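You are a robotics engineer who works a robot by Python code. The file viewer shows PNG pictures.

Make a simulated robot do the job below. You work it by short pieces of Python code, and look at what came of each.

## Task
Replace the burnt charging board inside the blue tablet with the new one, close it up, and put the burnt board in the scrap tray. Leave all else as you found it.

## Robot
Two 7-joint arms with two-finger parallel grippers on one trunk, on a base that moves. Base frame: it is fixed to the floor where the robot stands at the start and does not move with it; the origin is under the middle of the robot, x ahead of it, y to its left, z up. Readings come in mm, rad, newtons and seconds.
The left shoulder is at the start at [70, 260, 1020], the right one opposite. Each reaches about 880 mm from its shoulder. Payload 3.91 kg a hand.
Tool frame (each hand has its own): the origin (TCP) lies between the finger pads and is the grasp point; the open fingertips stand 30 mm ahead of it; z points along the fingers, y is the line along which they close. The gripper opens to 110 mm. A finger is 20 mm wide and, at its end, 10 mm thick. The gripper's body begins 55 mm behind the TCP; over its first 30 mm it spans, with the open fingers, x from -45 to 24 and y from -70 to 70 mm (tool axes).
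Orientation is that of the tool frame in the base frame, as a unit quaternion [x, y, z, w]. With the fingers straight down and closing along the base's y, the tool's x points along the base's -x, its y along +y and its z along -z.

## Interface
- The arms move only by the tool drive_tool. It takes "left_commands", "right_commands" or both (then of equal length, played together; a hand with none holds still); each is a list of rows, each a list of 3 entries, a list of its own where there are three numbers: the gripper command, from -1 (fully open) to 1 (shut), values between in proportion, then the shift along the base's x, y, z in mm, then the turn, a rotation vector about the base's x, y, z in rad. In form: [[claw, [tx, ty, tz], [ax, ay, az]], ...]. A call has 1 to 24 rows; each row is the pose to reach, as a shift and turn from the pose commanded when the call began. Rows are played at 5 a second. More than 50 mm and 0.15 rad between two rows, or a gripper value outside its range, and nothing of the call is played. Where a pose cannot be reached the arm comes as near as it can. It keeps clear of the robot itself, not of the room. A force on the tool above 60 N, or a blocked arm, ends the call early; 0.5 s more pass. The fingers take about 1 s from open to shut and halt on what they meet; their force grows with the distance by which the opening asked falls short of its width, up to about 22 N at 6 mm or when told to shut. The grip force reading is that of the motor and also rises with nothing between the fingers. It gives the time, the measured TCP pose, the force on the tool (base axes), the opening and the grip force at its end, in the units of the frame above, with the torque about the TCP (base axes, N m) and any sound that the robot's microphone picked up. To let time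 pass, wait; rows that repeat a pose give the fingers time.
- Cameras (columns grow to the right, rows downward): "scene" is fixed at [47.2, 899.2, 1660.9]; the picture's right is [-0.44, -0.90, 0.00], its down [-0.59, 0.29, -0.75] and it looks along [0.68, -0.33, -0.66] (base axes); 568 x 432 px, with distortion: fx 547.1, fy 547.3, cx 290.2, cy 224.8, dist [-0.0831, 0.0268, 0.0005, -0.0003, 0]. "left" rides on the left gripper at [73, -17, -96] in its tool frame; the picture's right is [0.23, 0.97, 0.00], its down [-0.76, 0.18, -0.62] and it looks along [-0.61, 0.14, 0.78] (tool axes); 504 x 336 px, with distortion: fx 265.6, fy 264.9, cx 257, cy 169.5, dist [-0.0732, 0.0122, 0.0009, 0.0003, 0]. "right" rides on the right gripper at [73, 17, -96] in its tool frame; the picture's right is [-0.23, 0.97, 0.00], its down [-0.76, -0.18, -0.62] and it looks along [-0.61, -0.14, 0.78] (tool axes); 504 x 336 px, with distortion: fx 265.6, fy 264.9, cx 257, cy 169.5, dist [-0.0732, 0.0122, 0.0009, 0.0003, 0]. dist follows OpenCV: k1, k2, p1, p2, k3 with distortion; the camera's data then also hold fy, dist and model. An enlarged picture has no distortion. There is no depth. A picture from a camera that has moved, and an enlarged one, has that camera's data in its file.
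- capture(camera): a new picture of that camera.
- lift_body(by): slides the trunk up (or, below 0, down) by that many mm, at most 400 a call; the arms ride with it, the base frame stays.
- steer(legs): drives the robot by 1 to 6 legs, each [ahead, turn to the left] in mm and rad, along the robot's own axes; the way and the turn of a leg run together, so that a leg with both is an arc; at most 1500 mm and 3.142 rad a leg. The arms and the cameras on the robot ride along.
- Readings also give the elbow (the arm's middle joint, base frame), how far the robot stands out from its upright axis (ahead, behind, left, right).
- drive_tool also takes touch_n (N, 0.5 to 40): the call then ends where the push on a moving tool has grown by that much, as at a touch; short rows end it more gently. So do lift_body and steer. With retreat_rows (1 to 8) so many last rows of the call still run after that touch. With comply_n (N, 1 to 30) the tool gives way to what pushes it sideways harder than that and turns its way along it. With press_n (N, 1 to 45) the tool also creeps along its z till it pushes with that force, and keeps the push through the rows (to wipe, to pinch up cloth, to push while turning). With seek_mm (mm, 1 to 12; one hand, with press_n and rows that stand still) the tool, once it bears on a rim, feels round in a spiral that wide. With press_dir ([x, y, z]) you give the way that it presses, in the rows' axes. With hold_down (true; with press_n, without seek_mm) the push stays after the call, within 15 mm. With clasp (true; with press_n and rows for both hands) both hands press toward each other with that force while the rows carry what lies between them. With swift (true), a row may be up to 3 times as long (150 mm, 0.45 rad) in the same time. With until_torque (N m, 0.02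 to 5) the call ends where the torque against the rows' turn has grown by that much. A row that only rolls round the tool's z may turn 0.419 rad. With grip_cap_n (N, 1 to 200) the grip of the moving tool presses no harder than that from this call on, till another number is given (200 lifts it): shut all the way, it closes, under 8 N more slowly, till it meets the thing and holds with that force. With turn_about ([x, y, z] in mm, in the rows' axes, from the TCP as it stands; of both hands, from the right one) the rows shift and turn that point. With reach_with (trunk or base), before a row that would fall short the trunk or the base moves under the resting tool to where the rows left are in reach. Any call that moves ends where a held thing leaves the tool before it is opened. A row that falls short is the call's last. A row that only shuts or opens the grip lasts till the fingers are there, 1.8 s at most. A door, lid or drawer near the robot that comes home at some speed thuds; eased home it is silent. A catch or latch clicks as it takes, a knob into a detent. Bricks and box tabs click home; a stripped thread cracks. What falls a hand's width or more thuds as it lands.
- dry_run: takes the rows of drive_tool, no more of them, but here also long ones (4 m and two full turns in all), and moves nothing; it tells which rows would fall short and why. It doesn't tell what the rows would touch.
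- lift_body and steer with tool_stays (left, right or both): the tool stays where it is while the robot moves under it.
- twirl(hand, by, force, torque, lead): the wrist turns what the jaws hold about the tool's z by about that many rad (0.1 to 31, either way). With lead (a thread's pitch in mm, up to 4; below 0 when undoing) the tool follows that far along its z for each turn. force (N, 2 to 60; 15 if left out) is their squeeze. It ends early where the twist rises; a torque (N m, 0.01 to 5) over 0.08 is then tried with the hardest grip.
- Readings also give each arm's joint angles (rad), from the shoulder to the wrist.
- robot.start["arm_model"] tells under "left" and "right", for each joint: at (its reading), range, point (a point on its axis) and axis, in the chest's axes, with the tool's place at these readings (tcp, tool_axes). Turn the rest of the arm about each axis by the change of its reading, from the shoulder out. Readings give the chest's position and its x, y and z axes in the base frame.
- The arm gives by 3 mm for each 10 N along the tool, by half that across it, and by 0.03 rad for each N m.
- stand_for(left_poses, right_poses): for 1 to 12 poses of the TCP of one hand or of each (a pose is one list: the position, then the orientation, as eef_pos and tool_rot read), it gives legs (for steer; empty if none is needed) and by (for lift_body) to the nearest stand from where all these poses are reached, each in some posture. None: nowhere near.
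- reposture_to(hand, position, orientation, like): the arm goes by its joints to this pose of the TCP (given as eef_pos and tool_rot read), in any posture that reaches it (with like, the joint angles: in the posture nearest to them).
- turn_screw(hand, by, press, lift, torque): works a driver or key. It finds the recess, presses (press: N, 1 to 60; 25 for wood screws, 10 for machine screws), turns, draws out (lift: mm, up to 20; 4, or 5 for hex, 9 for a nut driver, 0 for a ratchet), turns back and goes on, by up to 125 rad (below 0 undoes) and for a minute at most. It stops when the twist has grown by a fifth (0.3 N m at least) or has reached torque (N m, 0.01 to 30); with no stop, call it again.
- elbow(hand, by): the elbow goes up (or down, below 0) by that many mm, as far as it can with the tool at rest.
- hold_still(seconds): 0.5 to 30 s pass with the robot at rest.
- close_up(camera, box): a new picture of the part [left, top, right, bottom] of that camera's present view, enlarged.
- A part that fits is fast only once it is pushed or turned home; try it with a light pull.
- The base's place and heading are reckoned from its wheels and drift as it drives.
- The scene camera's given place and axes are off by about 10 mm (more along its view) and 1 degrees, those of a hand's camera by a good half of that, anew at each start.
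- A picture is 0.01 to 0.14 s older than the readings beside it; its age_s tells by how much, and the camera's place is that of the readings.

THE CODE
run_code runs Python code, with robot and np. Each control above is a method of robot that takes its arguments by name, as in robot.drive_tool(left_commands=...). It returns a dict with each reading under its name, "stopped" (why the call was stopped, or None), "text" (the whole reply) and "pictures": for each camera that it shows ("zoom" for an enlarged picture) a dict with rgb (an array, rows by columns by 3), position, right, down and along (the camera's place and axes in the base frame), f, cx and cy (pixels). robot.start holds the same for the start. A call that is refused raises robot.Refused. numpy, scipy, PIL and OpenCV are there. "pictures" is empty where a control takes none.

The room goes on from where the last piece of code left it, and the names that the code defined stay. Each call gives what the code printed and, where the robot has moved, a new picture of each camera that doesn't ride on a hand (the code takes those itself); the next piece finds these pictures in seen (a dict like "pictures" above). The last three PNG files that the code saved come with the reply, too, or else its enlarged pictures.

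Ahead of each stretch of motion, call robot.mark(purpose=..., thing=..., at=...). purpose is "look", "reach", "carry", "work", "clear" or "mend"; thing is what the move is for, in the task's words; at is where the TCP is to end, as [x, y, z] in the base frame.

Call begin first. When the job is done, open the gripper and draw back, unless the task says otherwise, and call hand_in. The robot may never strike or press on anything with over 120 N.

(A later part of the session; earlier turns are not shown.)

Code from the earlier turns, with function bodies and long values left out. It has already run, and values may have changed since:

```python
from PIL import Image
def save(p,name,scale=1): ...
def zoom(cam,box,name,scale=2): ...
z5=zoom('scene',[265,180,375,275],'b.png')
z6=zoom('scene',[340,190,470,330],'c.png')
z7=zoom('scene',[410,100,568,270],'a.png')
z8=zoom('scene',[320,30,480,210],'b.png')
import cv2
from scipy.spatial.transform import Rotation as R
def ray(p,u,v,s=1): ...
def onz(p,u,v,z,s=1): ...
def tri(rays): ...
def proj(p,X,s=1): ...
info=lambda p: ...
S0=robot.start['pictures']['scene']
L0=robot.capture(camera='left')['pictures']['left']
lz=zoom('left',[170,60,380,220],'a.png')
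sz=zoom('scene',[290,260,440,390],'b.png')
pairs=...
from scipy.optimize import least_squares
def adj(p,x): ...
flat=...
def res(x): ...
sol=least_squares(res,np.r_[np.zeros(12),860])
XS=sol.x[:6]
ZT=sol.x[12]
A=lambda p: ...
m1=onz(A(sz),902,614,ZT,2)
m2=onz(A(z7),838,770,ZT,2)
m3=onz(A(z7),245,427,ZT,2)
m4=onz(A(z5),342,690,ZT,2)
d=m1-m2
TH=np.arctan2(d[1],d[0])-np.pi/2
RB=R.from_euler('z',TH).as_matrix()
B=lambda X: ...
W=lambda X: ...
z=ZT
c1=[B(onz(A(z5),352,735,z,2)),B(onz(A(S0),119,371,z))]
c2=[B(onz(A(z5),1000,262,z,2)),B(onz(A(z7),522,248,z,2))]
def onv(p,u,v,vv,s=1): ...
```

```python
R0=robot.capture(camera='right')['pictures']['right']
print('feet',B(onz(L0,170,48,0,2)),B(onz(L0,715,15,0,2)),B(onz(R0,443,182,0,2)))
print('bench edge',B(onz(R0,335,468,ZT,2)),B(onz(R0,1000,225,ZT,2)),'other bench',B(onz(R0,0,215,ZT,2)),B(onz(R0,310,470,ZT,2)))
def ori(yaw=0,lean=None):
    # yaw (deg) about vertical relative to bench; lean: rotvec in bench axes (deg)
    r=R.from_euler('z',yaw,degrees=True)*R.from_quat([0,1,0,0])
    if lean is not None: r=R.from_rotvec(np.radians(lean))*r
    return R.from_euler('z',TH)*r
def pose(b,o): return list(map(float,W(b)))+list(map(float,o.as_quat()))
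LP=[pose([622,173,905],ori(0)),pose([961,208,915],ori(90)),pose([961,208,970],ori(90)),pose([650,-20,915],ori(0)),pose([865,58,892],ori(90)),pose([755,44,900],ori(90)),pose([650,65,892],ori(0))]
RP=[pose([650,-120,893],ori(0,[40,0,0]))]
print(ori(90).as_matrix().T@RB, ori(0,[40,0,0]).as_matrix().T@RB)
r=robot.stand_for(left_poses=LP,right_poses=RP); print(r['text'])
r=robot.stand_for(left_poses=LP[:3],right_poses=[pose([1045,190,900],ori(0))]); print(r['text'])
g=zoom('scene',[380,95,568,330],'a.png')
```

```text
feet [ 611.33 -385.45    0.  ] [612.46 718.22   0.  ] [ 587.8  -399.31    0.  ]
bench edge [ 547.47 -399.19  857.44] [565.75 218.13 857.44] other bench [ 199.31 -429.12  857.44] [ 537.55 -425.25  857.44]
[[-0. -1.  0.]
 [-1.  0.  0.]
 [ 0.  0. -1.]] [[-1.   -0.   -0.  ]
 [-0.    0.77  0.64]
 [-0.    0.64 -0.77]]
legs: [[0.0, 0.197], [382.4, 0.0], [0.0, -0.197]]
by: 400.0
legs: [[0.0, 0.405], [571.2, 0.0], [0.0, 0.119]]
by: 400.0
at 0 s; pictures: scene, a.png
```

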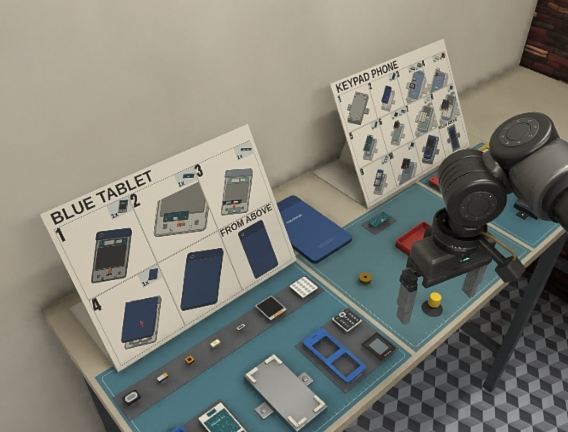

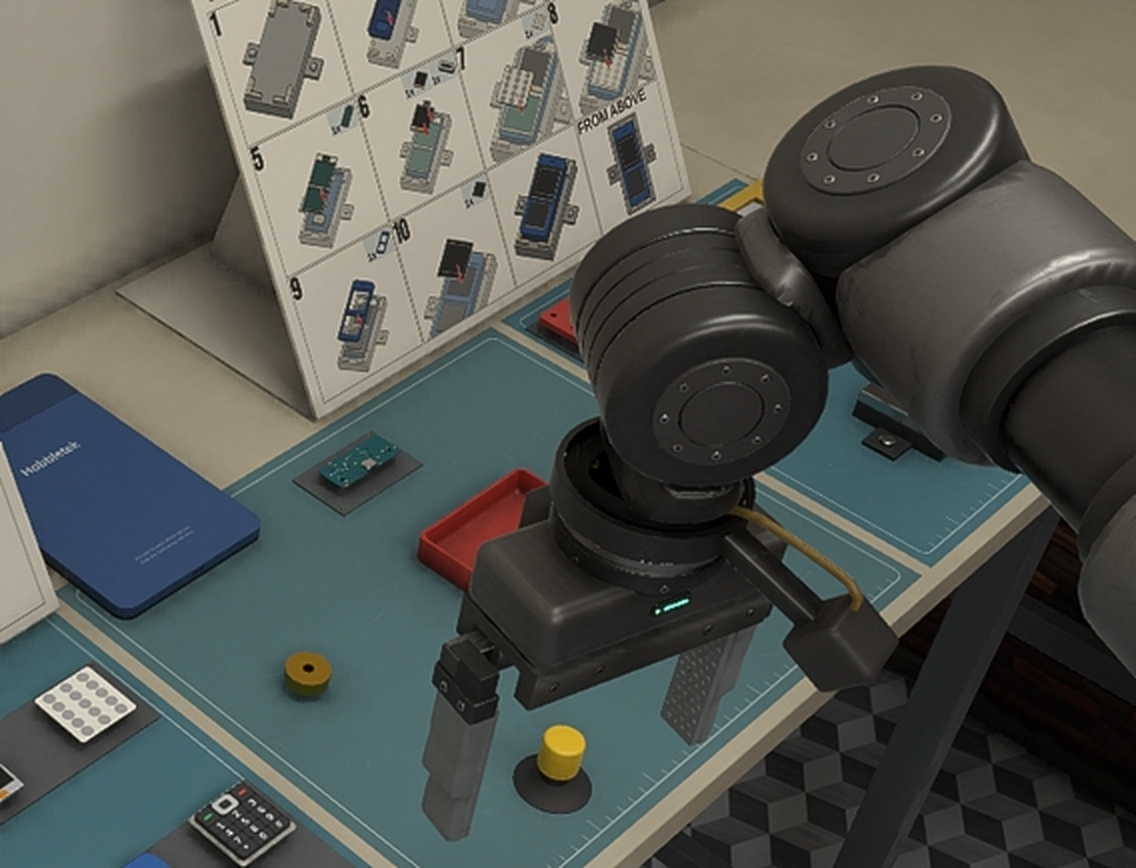

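```python
AM=robot.start['arm_model']
def rod(a,t):
    a=np.array(a,float);a/=np.linalg.norm(a);K=np.array([[0,-a[2],a[1]],[a[2],0,-a[0]],[-a[1],a[0],0]])
    return np.eye(3)+np.sin(t)*K+(1-np.cos(t))*K@K
def fk(h,q):
    m=AM[h];Rm=np.eye(3);t=np.zeros(3);pts=[];ax=[]
    for i in range(7):
        p=np.array(m['point'][i]);pts.append(Rm@p+t);ax.append(Rm@np.array(m['axis'][i]))
        Ri=rod(m['axis'][i],q[i]-m['at'][i]); t=t+Rm@(p-Ri@p); Rm=Rm@Ri
    return Rm@np.array(m['tcp'])+t,Rm@np.array(m['tool_axes']).T,np.array(pts),np.array(ax)
def ik(h,p,Rt,q0,w=0.02):
    rg=np.array(AM[h]['range']);mid=rg.mean(1);hw=(rg[:,1]-rg[:,0])/2
    def f(q):
        a,b,_,_=fk(h,q);return np.r_[(a-p)/100,R.from_matrix(b@Rt.T).as_rotvec()*3,w*((q-mid)/hw)**3]
    def J(q):
        a,b,P,Ax=fk(h,q);return np.vstack([np.cross(Ax,a-P).T/100,Ax.T*3,np.diag(3*w*((q-mid)/hw)**2/hw)])
    s=least_squares(f,np.clip(q0,rg[:,0]+1e-3,rg[:,1]-1e-3),J,bounds=(rg[:,0],rg[:,1]),max_nfev=100)
    return s.x,np.linalg.norm(s.fun[:6]),np.min(np.minimum(s.x-rg[:,0],rg[:,1]-s.x))
for bu,bv in[(250,0),(300,0),(300,80),(350,50)]:
  for hz in(1020,1150,1280,1400):
    out=[]
    for h,PP in(('left',LP),('right',RP)):
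        for P in PP:
            q,e,mg=ik(h,B(P[:3])-[bu,bv,hz],RB.T@R.from_quat(P[3:]).as_matrix(),np.array(AM[h]['at']))
            out.append(f'{mg:.2f}' if e<0.01 else f'X{e:.1f}')
    print(bu,bv,hz,out)
```

```text
250 0 1020 ['X0.8', 'X2.5', 'X2.4', 'X1.9', 'X3.4', 'X3.7', 'X1.3', 'X0.0']
250 0 1150 ['X0.8', 'X2.8', 'X2.6', 'X2.0', 'X3.7', 'X3.9', 'X1.4', 'X0.5']
250 0 1280 ['X1.0', 'X3.5', 'X3.2', 'X2.4', 'X4.3', 'X4.4', 'X1.8', 'X1.0']
250 0 1400 ['X1.9', 'X4.2', 'X3.8', 'X3.0', 'X5.0', 'X5.0', 'X2.6', 'X1.3']
300 0 1020 ['X1.1', 'X2.4', 'X2.4', 'X2.1', 'X3.5', 'X3.8', 'X1.5', '0.00']
300 0 1150 ['X1.0', 'X2.7', 'X2.5', 'X2.1', 'X3.7', 'X4.0', 'X1.5', 'X0.2']
300 0 1280 ['X1.1', 'X3.3', 'X3.0', 'X2.4', 'X4.3', 'X4.4', 'X1.8', 'X0.8']
300 0 1400 ['X1.9', 'X4.1', 'X3.7', 'X3.0', 'X4.9', 'X4.1', 'X2.6', 'X1.3']
300 80 1020 ['X1.4', 'X2.9', 'X2.9', 'X2.6', 'X4.0', 'X4.3', 'X2.0', 'X0.1']
300 80 1150 ['X1.4', 'X3.2', 'X3.1', 'X2.7', 'X4.3', 'X4.5', 'X2.1', 'X0.6']
300 80 1280 ['X1.6', 'X3.8', 'X3.5', 'X3.0', 'X4.8', 'X5.0', 'X2.4', 'X1.1']
300 80 1400 ['X2.3', 'X4.5', 'X4.2', 'X3.6', 'X4.8', 'X4.6', 'X3.1', 'X1.7']
350 50 1020 ['X1.6', 'X2.7', 'X2.8', 'X2.6', 'X3.9', 'X4.3', 'X2.0', 'X0.4']
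350 50 1150 ['X1.4', 'X3.0', 'X2.8', 'X2.6', 'X4.1', 'X4.4', 'X2.0', 'X0.6']
350 50 1280 ['X1.5', 'X3.6', 'X3.3', 'X2.8', 'X4.7', 'X4.9', 'X2.3', 'X0.9']
350 50 1400 ['X2.2', 'X4.3', 'X3.9', 'X3.4', 'X4.5', 'X4.3', 'X2.9', 'X1.4']
at 0 s; pictures: none, as the robot has not moved
```

```python
rng=np.random.default_rng(0)
def multi(h,p,Rt,n=30):
    rg=np.array(AM[h]['range']);S=[]
    for i in range(n):
        q,e,mg=ik(h,p,Rt,rng.uniform(rg[:,0],rg[:,1]))
        if e<0.01 and not any(np.abs(q-s[0]).max()<0.3 for s in S): S.append((q,mg))
    return sorted(S,key=lambda s:-s[1])
print(fk('left',AM['left']['at'])[:2])
import time;t0=time.time()
for hz in(1020,1250):
  for h,PP in(('left',LP),('right',RP)):
    for P in PP:
        print(hz,h,B(P[:3]))
        for q,mg in multi(h,B(P[:3])-[280,0,hz],RB.T@R.from_quat(P[3:]).as_matrix(),12):
            print('    ',q,round(mg,2),'elbow',fk(h,q)[2][3]+[280,0,hz])
print(time.time()-t0)
```

```text
(array([433.7, 460.7,  68.5]), array([[-1.,  0.,  0.],
       [ 0.,  1.,  0.],
       [-0.,  0., -1.]]))
1020 left [622. 173. 905.]
     [ 2.32  0.47 -1.87  2.48 -1.07  0.45 -2.68] 0.03 elbow [ 613.75  403.88 1252.24]
1020 left [961. 208. 915.]
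     [ 2.06  0.01 -2.57  0.85 -1.11  1.   -2.32] 0.0 elbow [ 695.79  245.88 1176.29]
     [ 2.02 -0.15  2.57  0.73  1.28  0.97 -0.5 ] 0.0 elbow [ 700.6   221.34 1160.64]
1020 left [961. 208. 970.]
1020 left [650. -20. 915.]
1020 left [865.  58. 892.]
     [ 2.13 -0.02 -2.19  1.32 -1.09  0.69 -1.8 ] 0.37 elbow [ 680.15  225.81 1204.51]
1020 left [755.  44. 900.]
     [ 2.22  0.08 -2.    1.8  -1.06  0.54 -1.42] 0.41 elbow [ 660.94  262.5  1238.  ]
1020 left [650.  65. 892.]
     [ 2.25  0.16 -1.87  2.22 -1.02  0.43 -2.63] 0.29 elbow [ 649.72  291.26 1251.1 ]
1020 right [ 650. -120.  893.]
     [ 1.77  0.86 -1.49  2.45 -0.9   0.18 -2.95] 0.05 elbow [ 615.36 -525.67 1077.3 ]
1250 left [622. 173. 905.]
     [ 1.7   0.33 -2.15  2.37 -1.1  -0.28 -2.78] 0.14 elbow [ 715.5   358.37 1279.65]
1250 left [961. 208. 915.]
     [ 1.63  0.08 -2.3   0.76 -1.06  0.55 -2.34] 0.26 elbow [ 729.62  266.46 1251.33]
     [ 1.59 -0.25  2.19  0.68  1.17  0.48 -0.53] 0.16 elbow [ 723.41  191.99 1239.9 ]
     [ 0.9  -0.05 -0.23  0.99  0.46 -1.91  1.31] 0.1 elbow [ 664.4   235.75 1038.62]
1250 left [961. 208. 970.]
     [ 1.73 -0.27  2.28  0.81  1.16  0.56 -0.6 ] 0.13 elbow [ 719.82  182.58 1287.63]
1250 left [650. -20. 915.]
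     [ 1.74 -0.16 -2.03  1.93 -1.06 -0.01 -2.67] 0.24 elbow [ 716.56  172.84 1297.13]
1250 left [865.  58. 892.]
     [ 1.62 -0.01 -2.09  1.18 -1.1   0.23 -1.91] 0.36 elbow [ 728.45  229.52 1252.24]
1250 left [755.  44. 900.]
1250 left [650.  65. 892.]
1250 right [ 650. -120.  893.]
     [ 1.01  0.83 -1.43  2.21 -0.87 -0.22  2.68] 0.3 elbow [ 589.16 -517.46 1105.77]
     [ 1.71 -0.33  2.57  2.2   1.4  -0.26  2.87] 0.0 elbow [ 712.99 -151.96 1272.92]
2.3797972202301025
at 0 s; pictures: none, as the robot has not moved
```

```python
qn=np.array([1.75,0.15,-2.05,1.8,-1.06,0.1,-2.2])
tests=[([622,173,1000],0),([622,173,905],0),([961,208,915],90),([961,208,970],90),([650,0,915],0),([865,58,892],90),([755,44,900],90),([650,85,892],0),([650,190,910],0)]
for bu,bv,hz in[(290,0,1220),(290,20,1220),(300,20,1250),(310,20,1280),(290,20,1170)]:
    out=[]
    for p,y in tests:
        q,e,mg=ik('left',np.array(p)-[bu,bv,hz],RB.T@ori(y).as_matrix(),qn); out.append(f'{mg:.2f}' if e<0.01 else f'X{e:.1f}')
    q,e,mg=ik('right',np.array([650,-100,893])-[bu,bv,hz],RB.T@ori(0,[40,0,0]).as_matrix(),np.array(AM['right']['at']))
    print(bu,bv,hz,out,q,e,fk('right',q)[2][3]+[bu,bv,hz])
C=np.array([295,15,1240])
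q1,e,mg=ik('left',np.array([622,173,1000])-C,RB.T@ori(0).as_matrix(),qn); print(q1)
q0=np.array(AM['left']['at'])
for s in np.linspace(0,1,11):
    p,Rm,P,_=fk('left',q0+(q1-q0)*s); print(round(s,1),p+C,Rm[:,2],'elbow',P[3]+C)
for y in(-90,-45,0,45,90,180):
  for lean in([40,0,0],[40,-20,0]):
    print(y,lean,[(q,round(mg,2),fk('right',q)[2][3]+C) for q,mg in multi('right',np.array([650,-100,893])-C,RB.T@ori(y,lean).as_matrix(),20)][:2])
```

```text
290 0 1220 ['X0.0', '0.06', '0.30', '0.26', '0.29', '0.37', '0.39', '0.30', '0.13'] [ 0.93  0.58 -1.03  2.47 -1.47 -0.36 -3.  ] 0.5318100362869164 [ 634.73 -443.91 1033.12]
290 20 1220 ['0.00', '0.08', '0.30', '0.26', '0.24', '0.36', '0.39', '0.34', '0.15'] [ 0.92  0.62 -1.01  2.5  -1.47 -0.34 -3.  ] 0.5857439075631645 [ 627.1  -439.9  1038.52]
300 20 1250 ['0.00', '0.10', '0.35', '0.32', '0.23', '0.36', '0.38', '0.34', '0.16'] [ 0.88  0.61 -1.08  2.5  -1.47 -0.43 -3.  ] 0.6881521795531161 [ 631.2  -433.7  1053.82]
310 20 1280 ['X0.0', '0.14', '0.39', '0.37', '0.21', '0.36', '0.37', '0.33', '0.19'] [ 0.84  0.59 -1.14  2.49 -1.47 -0.53 -3.  ] 0.7991103315489381 [ 635.48 -426.53 1069.84]
290 20 1170 ['0.00', '0.02', '0.27', '0.21', '0.26', '0.37', '0.40', '0.28', '0.09'] [ 0.98  0.65 -0.91  2.51 -1.47 -0.18 -3.  ] 0.3593189427825747 [ 633.29 -449.26 1009.48]
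[ 2.27  0.08 -2.45  2.51 -0.56 -0.07 -2.66]
0.0 [ 728.7  475.7 1308.5] [ 0.  0. -1.] elbow [ 473.2  474.3 1544.6]
0.1 [ 673.23  565.39 1260.89] [ 0.1  -0.12 -0.99] elbow [ 395.52  552.85 1497.03]
0.2 [ 644.6   589.9  1172.92] [ 0.18 -0.29 -0.94] elbow [ 350.7   611.44 1415.46]
0.3 [ 654.41  547.48 1082.6 ] [ 0.2  -0.48 -0.86] elbow [ 351.05  645.63 1321.22]
0.4 [ 686.73  452.07 1022.7 ] [ 0.17 -0.64 -0.75] elbow [ 396.4   653.35 1238.89]
0.5 [ 711.87  329.76 1003.25] [ 0.07 -0.74 -0.67] elbow [ 474.39  634.97 1189.32]
0.6 [ 707.73  211.97 1009.75] [-0.07 -0.76 -0.65] elbow [ 564.46  593.11 1184.08]
0.7 [ 674.57  127.01 1017.38] [-0.19 -0.68 -0.71] elbow [ 643.85  532.04 1223.04]
0.8 [ 633.88   92.66 1010.91] [-0.24 -0.51 -0.83] elbow [ 693.57  456.97 1295.35]
0.9 [612.44 111.81 996.96] [-0.17 -0.28 -0.95] elbow [ 702.68  373.36 1383.09]
1.0 [622.46 172.8  999.91] [-0.  0. -1.] elbow [ 669.94  286.31 1466.06]
-90 [40, 0, 0] [(array([ 1.07,  0.83, -1.51,  2.28, -0.83, -0.26, -1.97]), np.float64(0.24), array([ 610.97, -502.54, 1107.89])), (array([ 1.72, -0.35,  2.57,  2.27,  1.42, -0.28, -1.9 ]), np.float64(0.0), array([ 725.92, -131.13, 1266.93]))]
-90 [40, -20, 0] [(array([ 0.78,  0.86, -1.32,  2.42, -0.72, -0.7 , -2.24]), np.float64(0.1), array([ 558.84, -513.16, 1053.39]))]
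-45 [40, 0, 0] [(array([ 1.08,  0.83, -1.52,  2.28, -0.82, -0.26, -2.75]), np.float64(0.24), array([ 612.13, -502.63, 1110.23]))]
-45 [40, -20, 0] [(array([ 0.6 ,  0.81, -1.05,  2.42, -0.93, -0.69, -3.  ]), np.float64(0.0), array([ 536.44, -501.33, 1018.18]))]
0 [40, 0, 0] [(array([ 1.06,  0.83, -1.48,  2.28, -0.85, -0.26,  2.74]), np.float64(0.24), array([ 609.38, -502.35, 1104.61]))]
0 [40, -20, 0] [(array([ 0.88,  0.88, -1.47,  2.42, -0.61, -0.7 ,  2.45]), np.float64(0.1), array([ 571.31, -516.1 , 1071.93]))]
45 [40, 0, 0] [(array([ 1.07,  0.83, -1.5 ,  2.28, -0.84, -0.26,  1.96]), np.float64(0.24), array([ 610.5 , -502.46, 1106.87])), (array([ 1.72, -0.35,  2.57,  2.27,  1.42, -0.28,  2.02]), np.float64(0.0), array([ 725.9 , -131.09, 1266.96]))]
45 [40, -20, 0] [(array([ 0.82,  0.87, -1.39,  2.42, -0.67, -0.7 ,  1.68]), np.float64(0.1), array([ 564.71, -514.8 , 1062.16]))]
90 [40, 0, 0] [(array([ 1.07,  0.83, -1.5 ,  2.28, -0.84, -0.26,  1.17]), np.float64(0.24), array([ 610.73, -502.48, 1107.33]))]
90 [40, -20, 0] [(array([ 0.81,  0.87, -1.37,  2.42, -0.68, -0.7 ,  0.89]), np.float64(0.1), array([ 563.64, -514.52, 1060.55]))]
180 [40, 0, 0] [(array([ 1.07,  0.83, -1.5 ,  2.28, -0.84, -0.26, -0.4 ]), np.float64(0.24), array([ 610.73, -502.5 , 1107.37])), (array([ 1.72, -0.35,  2.57,  2.27,  1.42, -0.28, -0.33]), np.float64(0.0), array([ 725.91, -131.1 , 1266.94]))]
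180 [40, -20, 0] [(array([ 0.81,  0.87, -1.37,  2.42, -0.68, -0.7 , -0.68]), np.float64(0.1), array([ 563.54, -514.52, 1060.43]))]
at 0 s; pictures: none, as the robot has not moved
```

```python
ST=dict(robot.start)
def upd(r,show=('left',)):
    ST.update(r)
    print('t',r.get('t'),'stopped:',r['stopped'])
    for h in show:
        print(' ',h,B(r[h+'_eef_pos']),'rot',np.degrees((R.from_euler('z',-TH)*R.from_quat(r[h+'_tool_rot'])*R.from_quat([0,1,0,0]).inv()).as_rotvec()),'F',B(r[h+'_ft_force']),'T',B(r[h+'_ft_torque']),'w',r[h+'_width'],'g',r[h+'_grasp_force'],'q',r[h+'_joint angles'])
    ex={k:v for k,v in r.items() if k not in robot.start}
    if ex: print('  ',ex)
    return r
def mark(p,t,b): robot.mark(purpose=p,thing=t,at=[float(x) for x in W(b)])
mark('reach','suction cup',[622,173,905])
r=upd(robot.steer(legs=[[0,0.30],[275,0]]),('left','right')); print(r['text'])
r=upd(robot.lift_body(by=230),('left','right'))
print(B(r['chest position']))
L1=robot.capture(camera='left')['pictures']['left']; save(L1,'a.png',2); ST1=dict(ST)
R1=robot.capture(camera='right')['pictures']['right']; save(R1,'b.png',2)
s1=zoom('scene',[280,150,540,350],'c.png')
```

```text
t 3.2 stopped: None
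  left [ 691.39  480.09 1086.3 ] rot [0.03 0.23 1.77] F [-0.39  0.11 -0.4 ] T [-0.01  0.   -0.04] w 110.1 g 0.1 q [-0.251, 2.56, 0.335, 1.63, -1.388, 0.934, 2.03]
  right [ 584.17   46.52 1105.8 ] rot [0.   0.   1.77] F [0.74 0.41 0.2 ] T [-0.01  0.01  0.  ] w 109.9 g 0.0 q [2.594, -0.014, -1.536, 1.74, -1.314, 1.002, -2.798]
t: 3.2
left_eef_pos: [535.4, 649.5, 1086.3]
left_tool_rot: [-0.152, 0.988, 0.0, -0.002]
left_ft_force: [-0.4, 0.0, -0.4]
left_ft_torque: [-0.01, 0.0, -0.04]
left_width: 110.1
left_grasp_force: 0.1
left_joint angles: [-0.251, 2.56, 0.335, 1.63, -1.388, 0.934, 2.03]
left_elbow: [291.7, 570.4, 1322.2]
right_eef_pos: [549.7, 203.1, 1105.8]
right_tool_rot: [-0.152, 0.988, 0.0, 0.0]
right_ft_force: [0.6, 0.6, 0.2]
right_ft_torque: [-0.01, 0.01, 0.0]
right_width: 109.9
right_grasp_force: 0.0
right_joint angles: [2.594, -0.014, -1.536, 1.74, -1.314, 1.002, -2.798]
right_elbow: [580.2, -53.5, 1342.7]
trunk travel left (down, up): [-530.0, 410.0]
robot x, y, heading: [257.3, 83.5, 0.31]
stands out: [487.0, 284.0, 538.0, 323.0]
chest position: [257.9, 79.4, 1018.9]
chest axes: [[0.9544, 0.2987, -0.0012], [-0.2987, 0.9544, -0.0003], [0.0011, 0.0006, 1.0]]
t 6.7 stopped: None
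  left [ 690.63  479.27 1317.1 ] rot [0.02 0.11 1.77] F [-0.33 -0.43  0.5 ] T [ 0.02 -0.03 -0.01] w 110.1 g 0.1 q [-0.251, 2.56, 0.335, 1.63, -1.388, 0.935, 2.032]
  right [ 583.33   46.86 1336.5 ] rot [0.   0.   1.77] F [-0.22  0.69  0.8 ] T [ 0.01 -0.01 -0.01] w 109.9 g 0.1 q [2.592, -0.012, -1.534, 1.74, -1.316, 1.0, -2.8]
[ 270.59    5.78 1249.2 ]
at 7 s; pictures: scene, a.png, b.png, c.png
```

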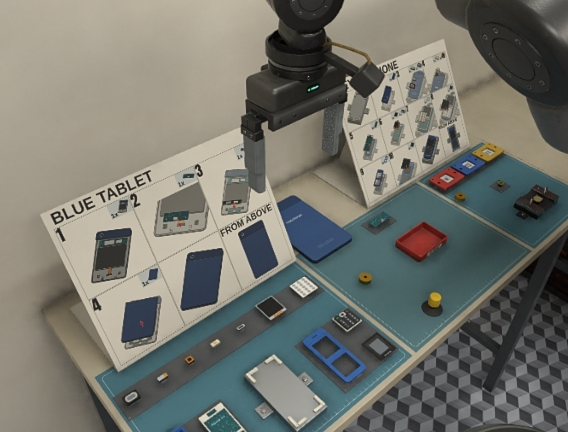

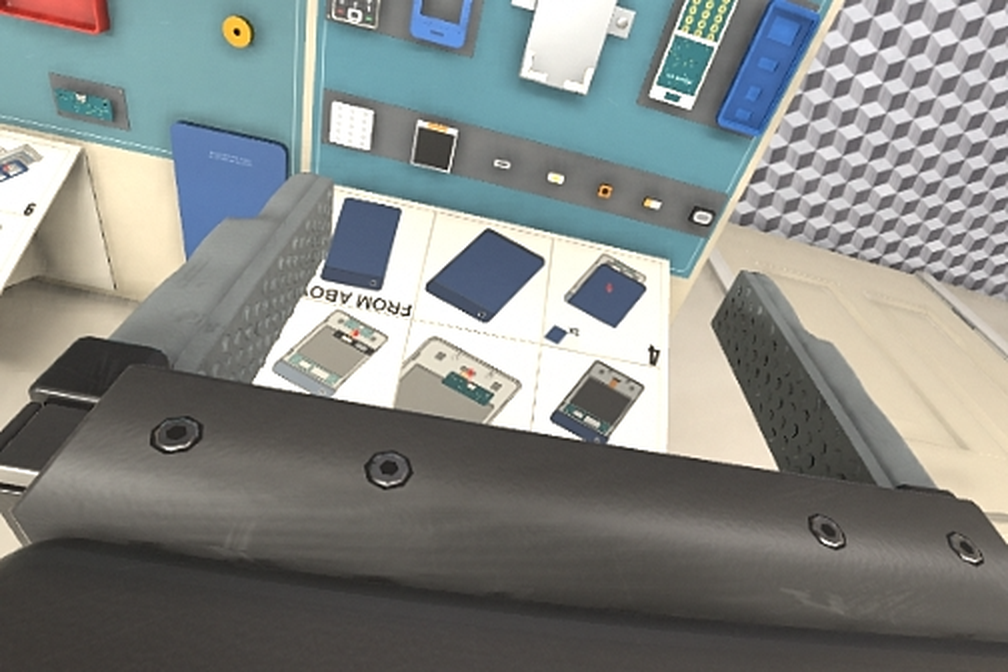

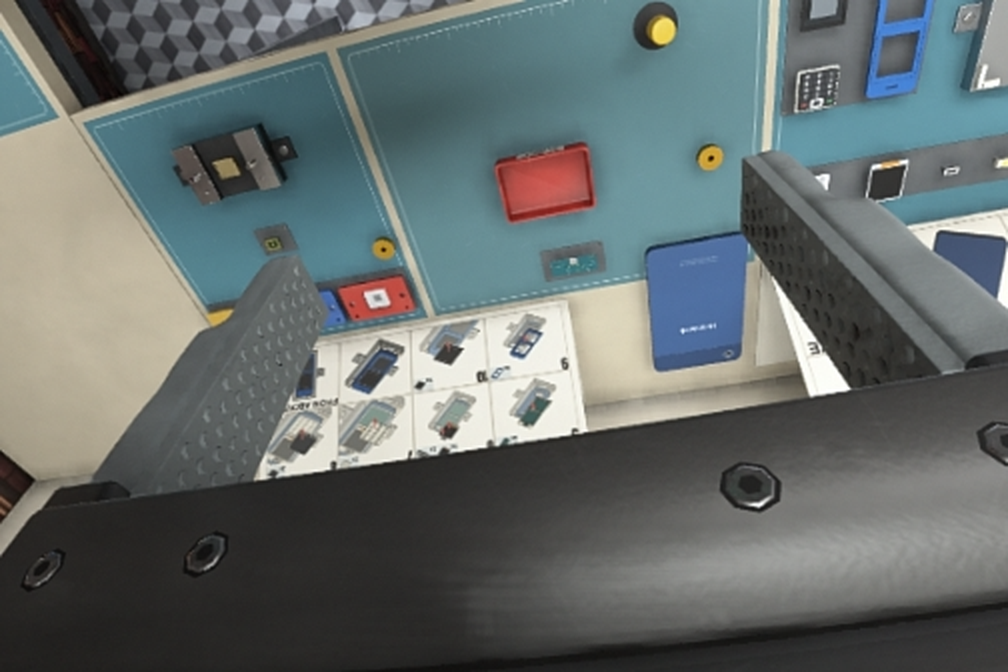

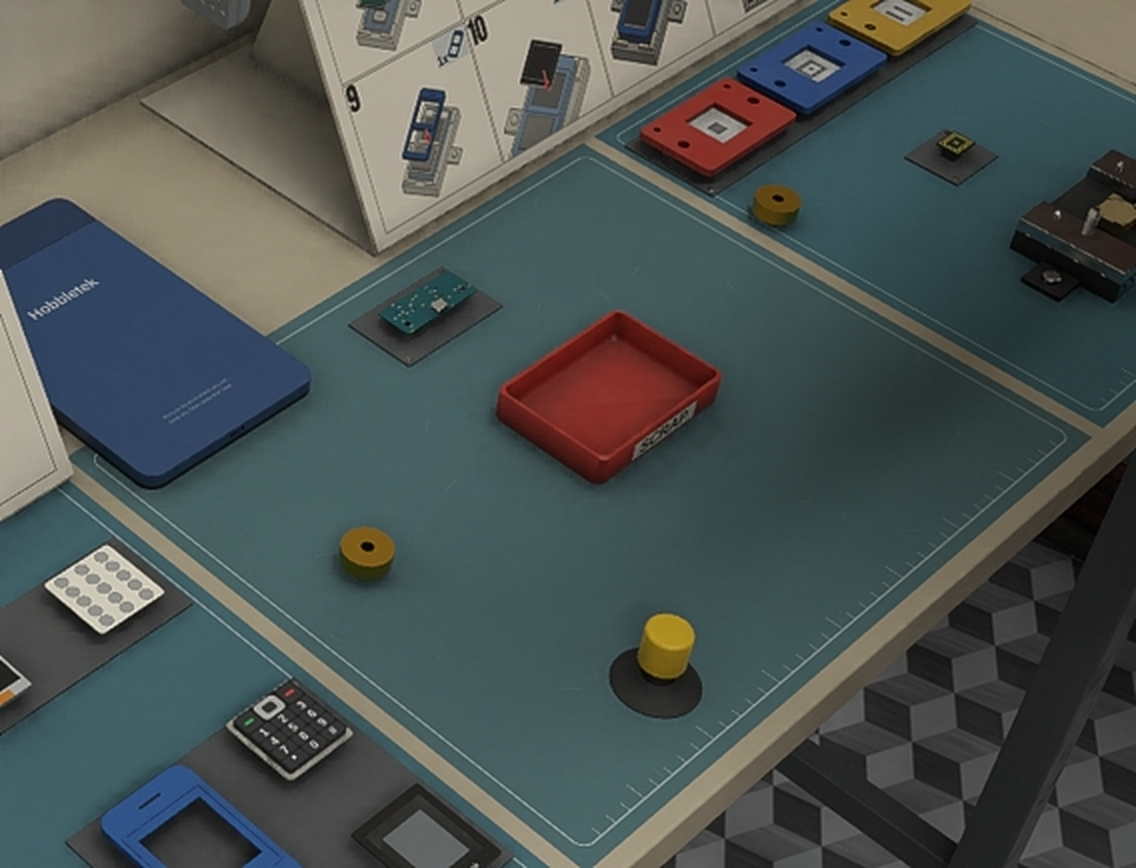

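```python
l1a=zoom('left',[10,0,220,140],'a.png')
r1a=zoom('right',[235,0,460,195],'b.png')
l1b=zoom('left',[125,140,275,220],'c.png')
r1b=robot.close_up(camera='right',box=[130,0,340,170])['pictures']['zoom']
sfull=robot.close_up(camera='scene',box=[270,170,530,370])['pictures']['zoom']
snb=robot.close_up(camera='scene',box=[350,198,410,243])['pictures']['zoom']
```

```text
at 7 s; pictures: a.png, b.png, c.png
```

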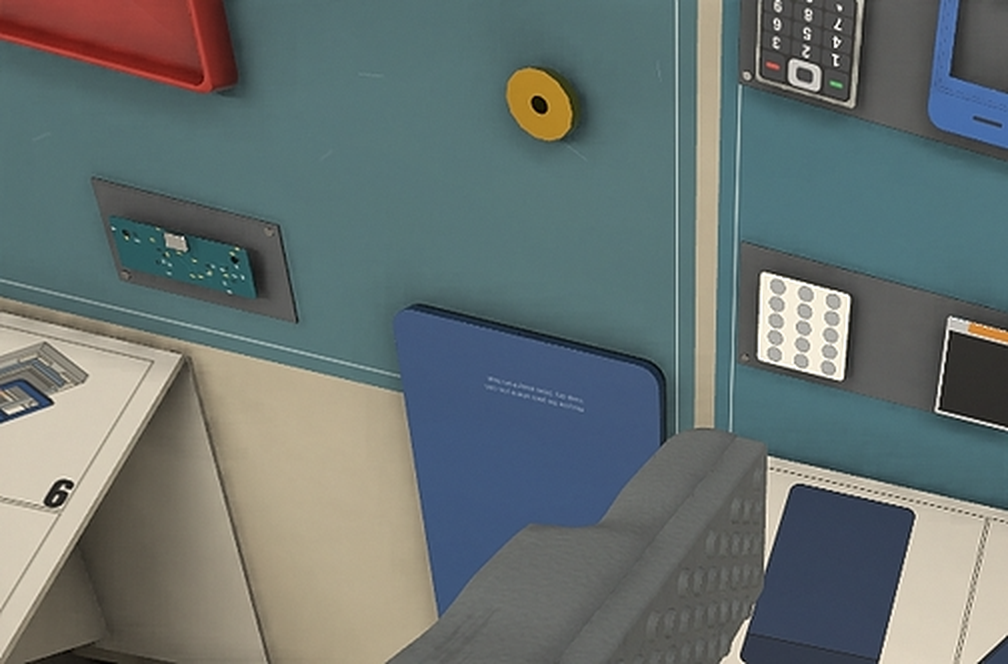

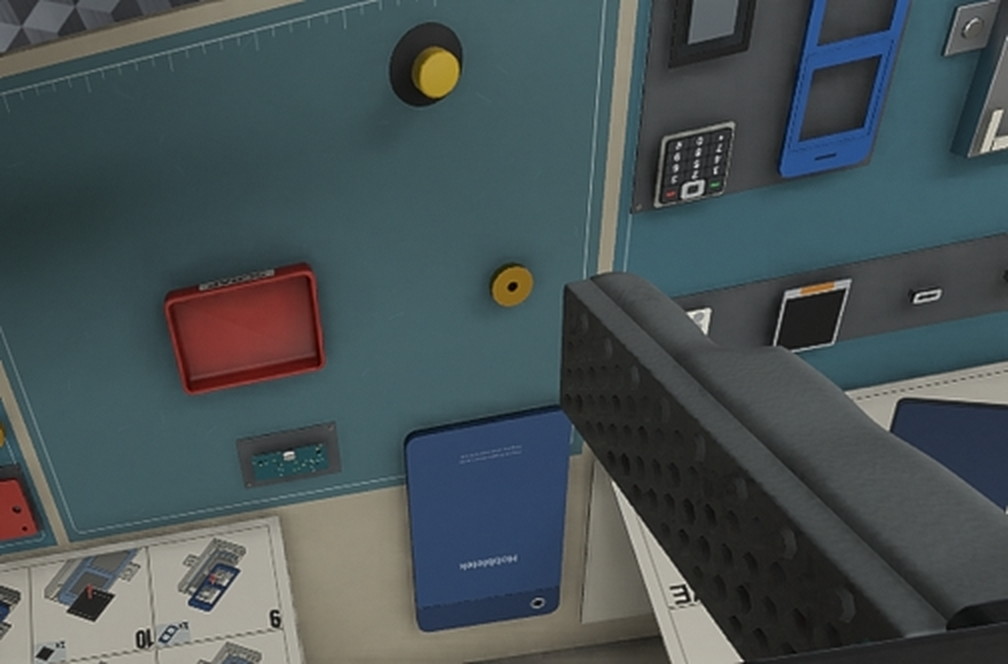

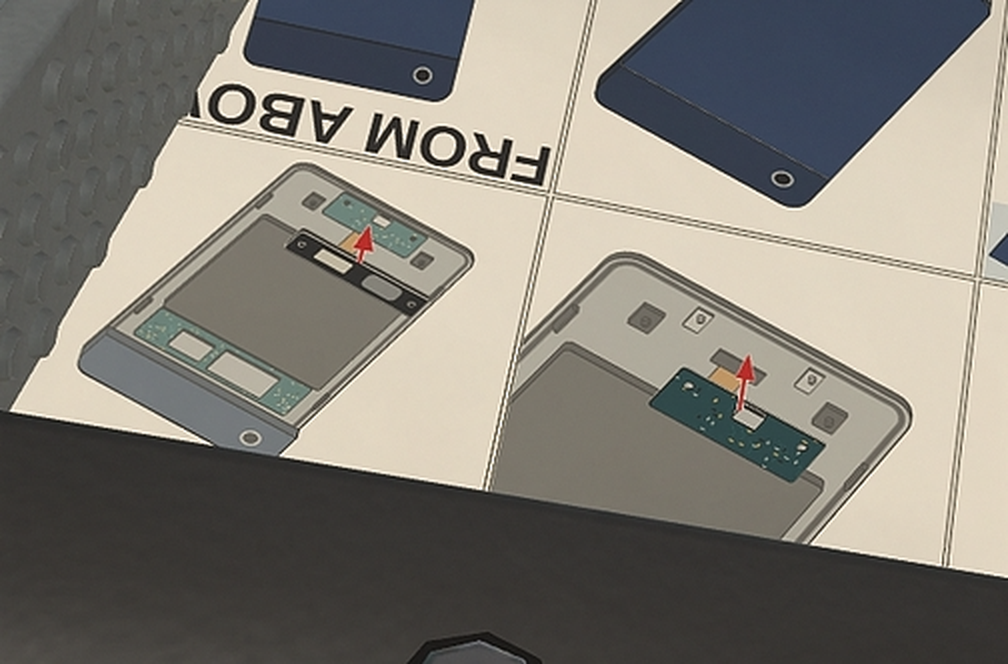

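```python
from PIL import ImageDraw
def projN(p,X):
    X=X-p['position']; dd=X@p['along']; x=X@p['right']/dd; y=X@p['down']/dd
    if p.get('dist') is not None:
        k1,k2,p1,p2,k3=p['dist']; r2=x*x+y*y; k=1+k1*r2+k2*r2*r2
        x,y=x*k+2*p1*x*y+p2*(r2+2*x*x), y*k+p1*(r2+2*y*y)+2*p2*x*y
    return p['f']*x+p['cx'],p.get('fy',p['f'])*y+p['cy']
def ortho(p,z,u0,u1,v0,v1,s=3,name=None,grid=20):
    U,V=np.meshgrid(u1-np.arange(int((u1-u0)*s))/s,v1-np.arange(int((v1-v0)*s))/s,indexing='ij')
    X=np.stack([U,V,np.full_like(U,z)],-1)@RB.T
    a,b=projN(p,X); im=cv2.remap(p['rgb'],a.astype('f4'),b.astype('f4'),cv2.INTER_CUBIC)
    if name:
        I=Image.fromarray(im);D=ImageDraw.Draw(I,'RGBA')
        for u in np.arange(np.ceil(u0/grid)*grid,u1,grid): D.line([(0,(u1-u)*s),(I.width,(u1-u)*s)],fill=(255,255,0,70));D.text((2,(u1-u)*s),f'{u:.0f}',fill=(255,255,0,255))
        for v in np.arange(np.ceil(v0/grid)*grid,v1,grid): D.line([((v1-v)*s,0),((v1-v)*s,I.height)],fill=(255,255,0,70));D.text(((v1-v)*s+2,2),f'{v:.0f}',fill=(255,255,0,255))
        I.save(name)
    return im
ortho(r1a,ZT+11,570,1100,-140,340,2,'a.png'); ortho(l1a,ZT+11,570,1100,-140,340,2,'b.png')
print(B(tri([ray(l1a,539,104,2),ray(r1a,512,286,2)])[0]),tri([ray(l1a,539,104,2),ray(r1a,512,286,2)])[1], B(onz(lz,196,549,ZT+13,2)))
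print(B(tri([ray(l1a,269,231,2),ray(r1a,331,428,2)])[0]))
from scipy.spatial.transform import Slerp
from scipy.ndimage import gaussian_filter1d
CMD={h:(np.array(ST[h+'_eef_pos']),R.from_quat(ST[h+'_tool_rot'])) for h in('left','right')}
GR={'left':-1.0,'right':-1.0}
claw=lambda w:float(np.clip(1-2*w/110,-1,1))
def sync(h): CMD[h]=(np.array(ST[h+'_eef_pos']),R.from_quat(ST[h+'_tool_rot']))
def plan(h,wps,g=None,step=36,rstep=0.12,rnd=12,n=None):
    p0,o0=CMD[h]; Ps=[p0];Os=[o0]
    for b,o in wps: Ps.append(W(b));Os.append(o if o is not None else Os[-1])
    L=[0]
    for i in range(1,len(Ps)): L.append(L[-1]+max(np.linalg.norm(Ps[i]-Ps[i-1])/step,(Os[i]*Os[i-1].inv()).magnitude()/rstep,1e-3))
    L=np.array(L); N=n or int(max(2,np.ceil(L[-1]+2)))
    ss=np.linspace(0,L[-1],400); Pd=np.stack([np.interp(ss,L,np.array(Ps)[:,k]) for k in range(3)],1)
    if len(wps)>1 and rnd:
        ext=np.vstack([2*Pd[0]-Pd[:0:-1],Pd,2*Pd[-1]-Pd[-2::-1]]); Pd=gaussian_filter1d(ext,rnd/step/L[-1]*400,axis=0)[399:799]
    vv=np.minimum(1,np.minimum(np.arange(1,N+1),np.arange(N,0,-1))/3.0); s=np.clip(np.cumsum(vv)/vv.sum(),0,1)*L[-1]
    sl=Slerp(L,R.concatenate(Os)); rows=[]; g1=GR[h] if g is None else g
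    for i,x in enumerate(s):
        p=np.array([np.interp(x,ss,Pd[:,k]) for k in range(3)])
        rows.append([float(g1),[float(a) for a in p-p0],[float(a) for a in (sl(x)*o0.inv()).as_rotvec()]])
    return rows,(Ps[-1],Os[-1]),g1
def move(h,wps,g=None,dry=False,kw={},**k):
    rows,end,g1=plan(h,wps,g,**k)
    if dry: print(len(rows),robot.dry_run(**{h+'_commands':rows})['text']); return
    r=upd(robot.drive_tool(**{h+'_commands':rows},**kw),(h,)); GR[h]=g1
    if r['stopped'] or 'press_n' in kw or 'comply_n' in kw: sync(h)
    else: CMD[h]=end
    return r
OH=ori(-90,[48,0,0])
move('right',[([655,-160,990],OH)],g=claw(40),dry=True)
```

```text
[749.87 229.56 864.26] [2.348351867597946, 2.3483518675976933] [762.19 223.21 870.44]
[838.84 100.43 850.55]
17 every row is in reach
at 7 s; pictures: scene, a.png, b.png
```

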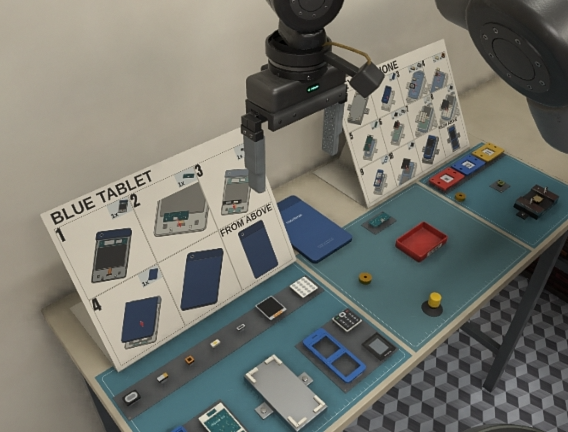

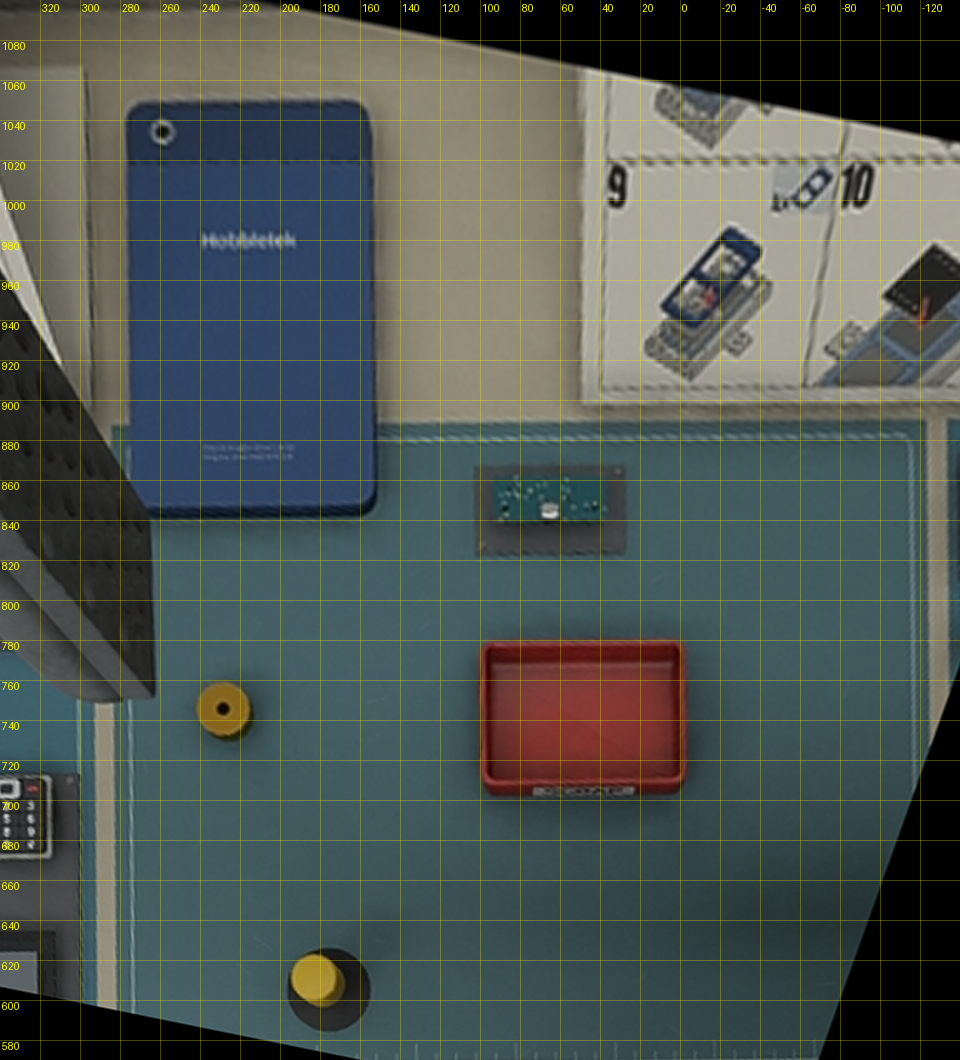

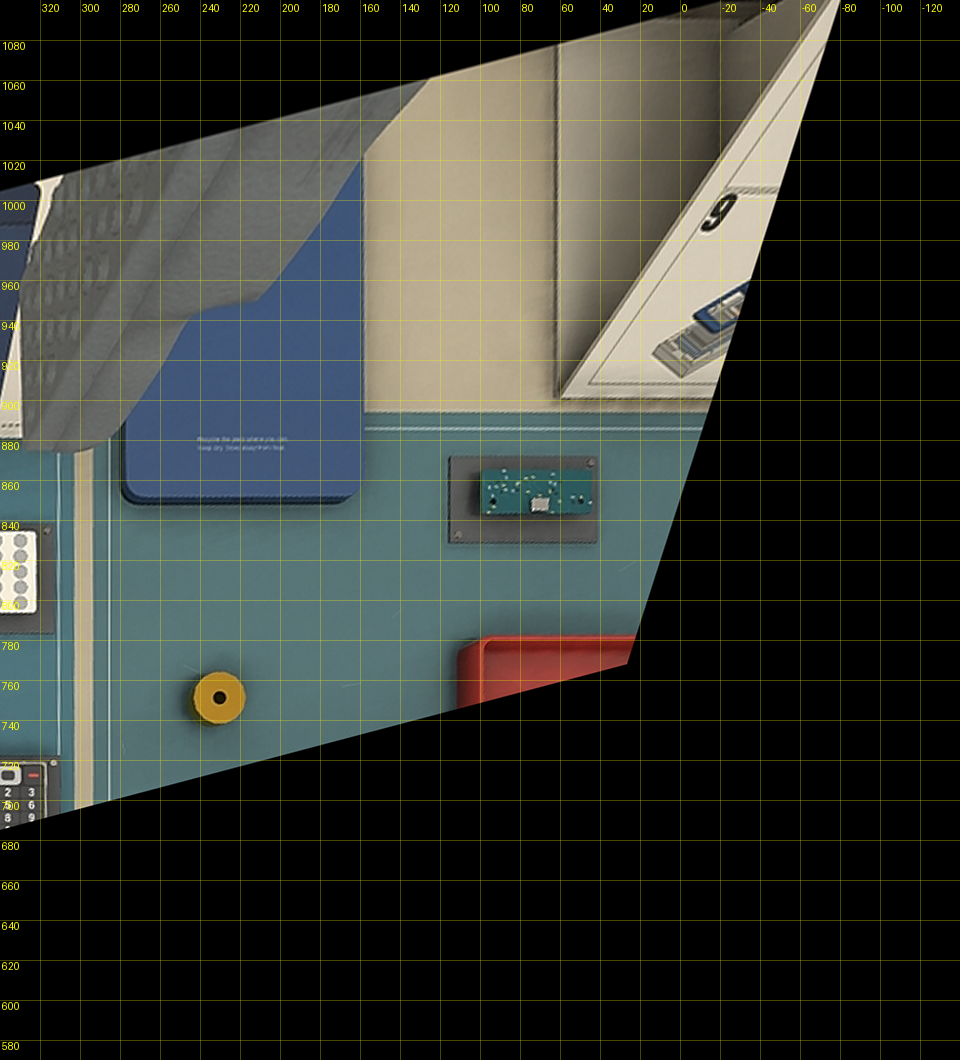

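```python
def chest(): return np.array(ST['chest position']),np.array(ST['chest axes']).T
def ikw(h,b,o,q0):
    c,Rc=chest(); return ik(h,Rc.T@(W(b)-c),Rc.T@o.as_matrix(),np.array(q0))
q1,e,mg=ikw('left',[614,178,965],ori(0),qn); print(q1,e,mg)
mark('reach','blue tablet (ready to hold it down)',[640,-160,990])
move('right',[([640,-160,990],OH)],g=claw(40))
mark('reach','suction cup',[612,178,905])
r=upd(robot.reposture_to(hand='left',position=list(map(float,W([614,178,965]))),orientation=list(map(float,ori(0).as_quat())),like=list(map(float,q1)))); sync('left')
def cap(h,name=None,box=None,scale=2):
    r=robot.capture(camera=h) if box is None else robot.close_up(camera=h,box=[int(round(x)) for x in box])
    p=r['pictures'][h if box is None else 'zoom']
    if h!='scene': p['tcp']=np.array(ST[h+'_eef_pos']);p['rot']=R.from_quat(ST[h+'_tool_rot']);p['w']=ST[h+'_width'];p['cmd']=CMD[h];p['q']=ST[h+'_joint angles']
    if name: save(p,name,scale)
    return p
L2=cap('left','a.png'); R2=cap('right','b.png')
print(ST['chest position'])
```

```text
[ 1.88  0.31 -2.09  2.43 -1.07 -0.11 -2.73] 0.00024462935830760186 0.08470900555676897
t 10.5 stopped: None
  right [ 639.85 -159.37  989.  ] rot [ 37.36  37.78 -84.33] F [0.4 0.3 0. ] T [0.01 0.02 0.04] w 40.1 g 0.0 q [1.326, 1.107, -1.614, 2.365, -0.672, 0.035, -1.96]
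   {"right joints allow a turn about the tool's z of": [4.887, -1.047]}
t 16.1 stopped: None
  left [613.93 177.67 965.5 ] rot [-0.14 -0.21 -0.1 ] F [0.07 0.6  0.7 ] T [ 0.02 -0.03 -0.01] w 110.1 g 0.1 q [1.843, 0.332, -2.046, 2.428, -1.122, -0.11, -2.735]
[258.9, 78.4, 1249.9]
at 16 s; pictures: scene, a.png, b.png
```

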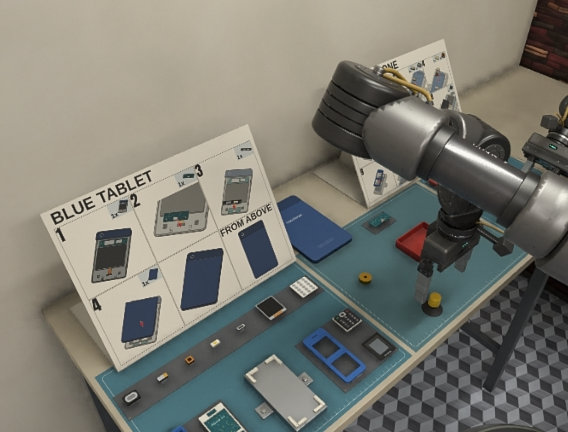

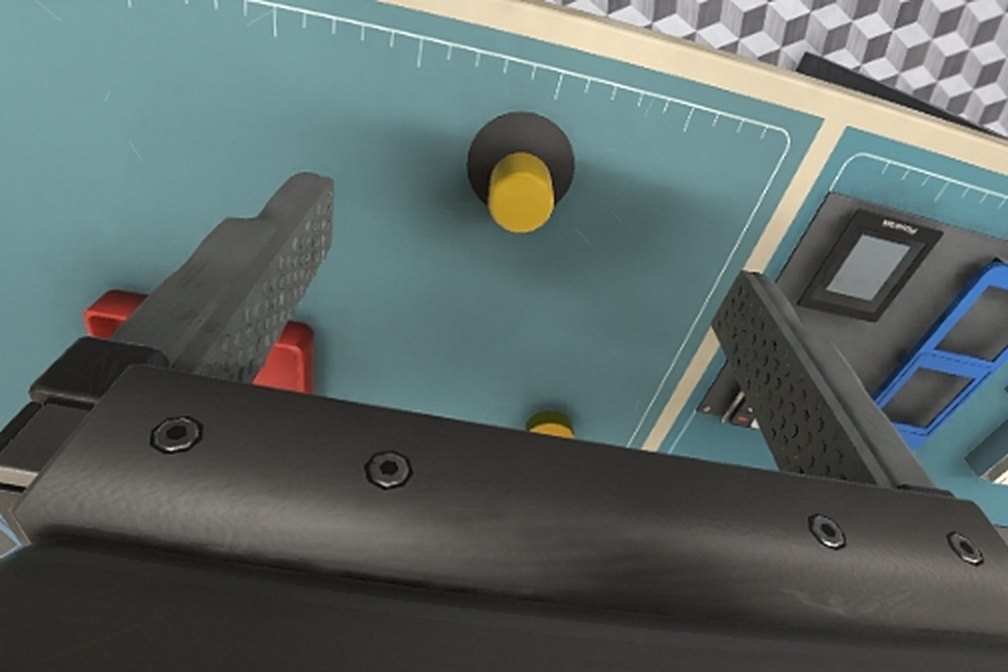

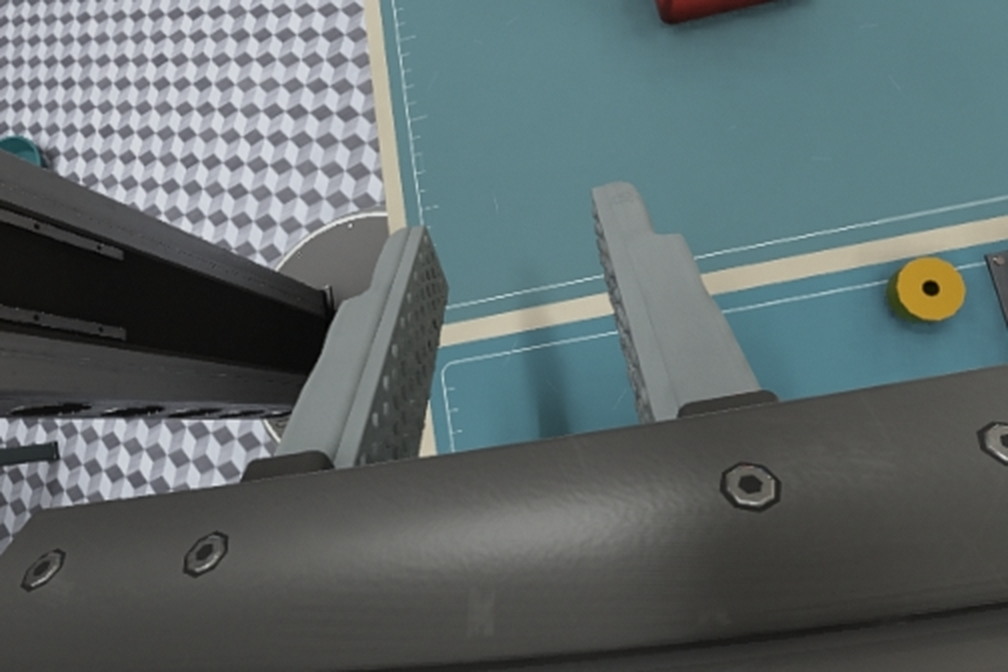

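```python
fa=cap('left','a.png',[50,80,230,200]); fb=cap('left','b.png',[320,130,500,250]); l2a=cap('left','c.png',[190,5,370,125])
print(info(L2))
```

```text
{'position': array([ 477. ,  302.4, 1059.8]), 'right': array([-0.48,  0.88, -0.  ]), 'down': array([0.68, 0.38, 0.62]), 'along': array([ 0.55,  0.3 , -0.78]), 'f': 265.6, 'cx': 257.0, 'cy': 169.5, 'fy': 264.9, 'dist': array([-0.07,  0.01,  0.  ,  0.  ,  0.  ]), 'model': 'radial', 'age_s': 0.023, 'tcp': array([542.8, 337.4, 965.5]), 'rot': Rotation.from_matrix(array([[-0.96, -0.27,  0.  ],
                            [-0.27,  0.96, -0.  ],
                            [-0.  , -0.  , -1.  ]])), 'w': 110.1, 'cmd': (array([542.8, 337.4, 965.5]), Rotation.from_matrix(array([[-0.96, -0.27,  0.  ],
                            [-0.27,  0.96, -0.  ],
                            [-0.  , -0.  , -1.  ]]))), 'q': [1.843, 0.332, -2.046, 2.428, -1.122, -0.11, -2.735]}
at 16 s; pictures: a.png, b.png, c.png
```

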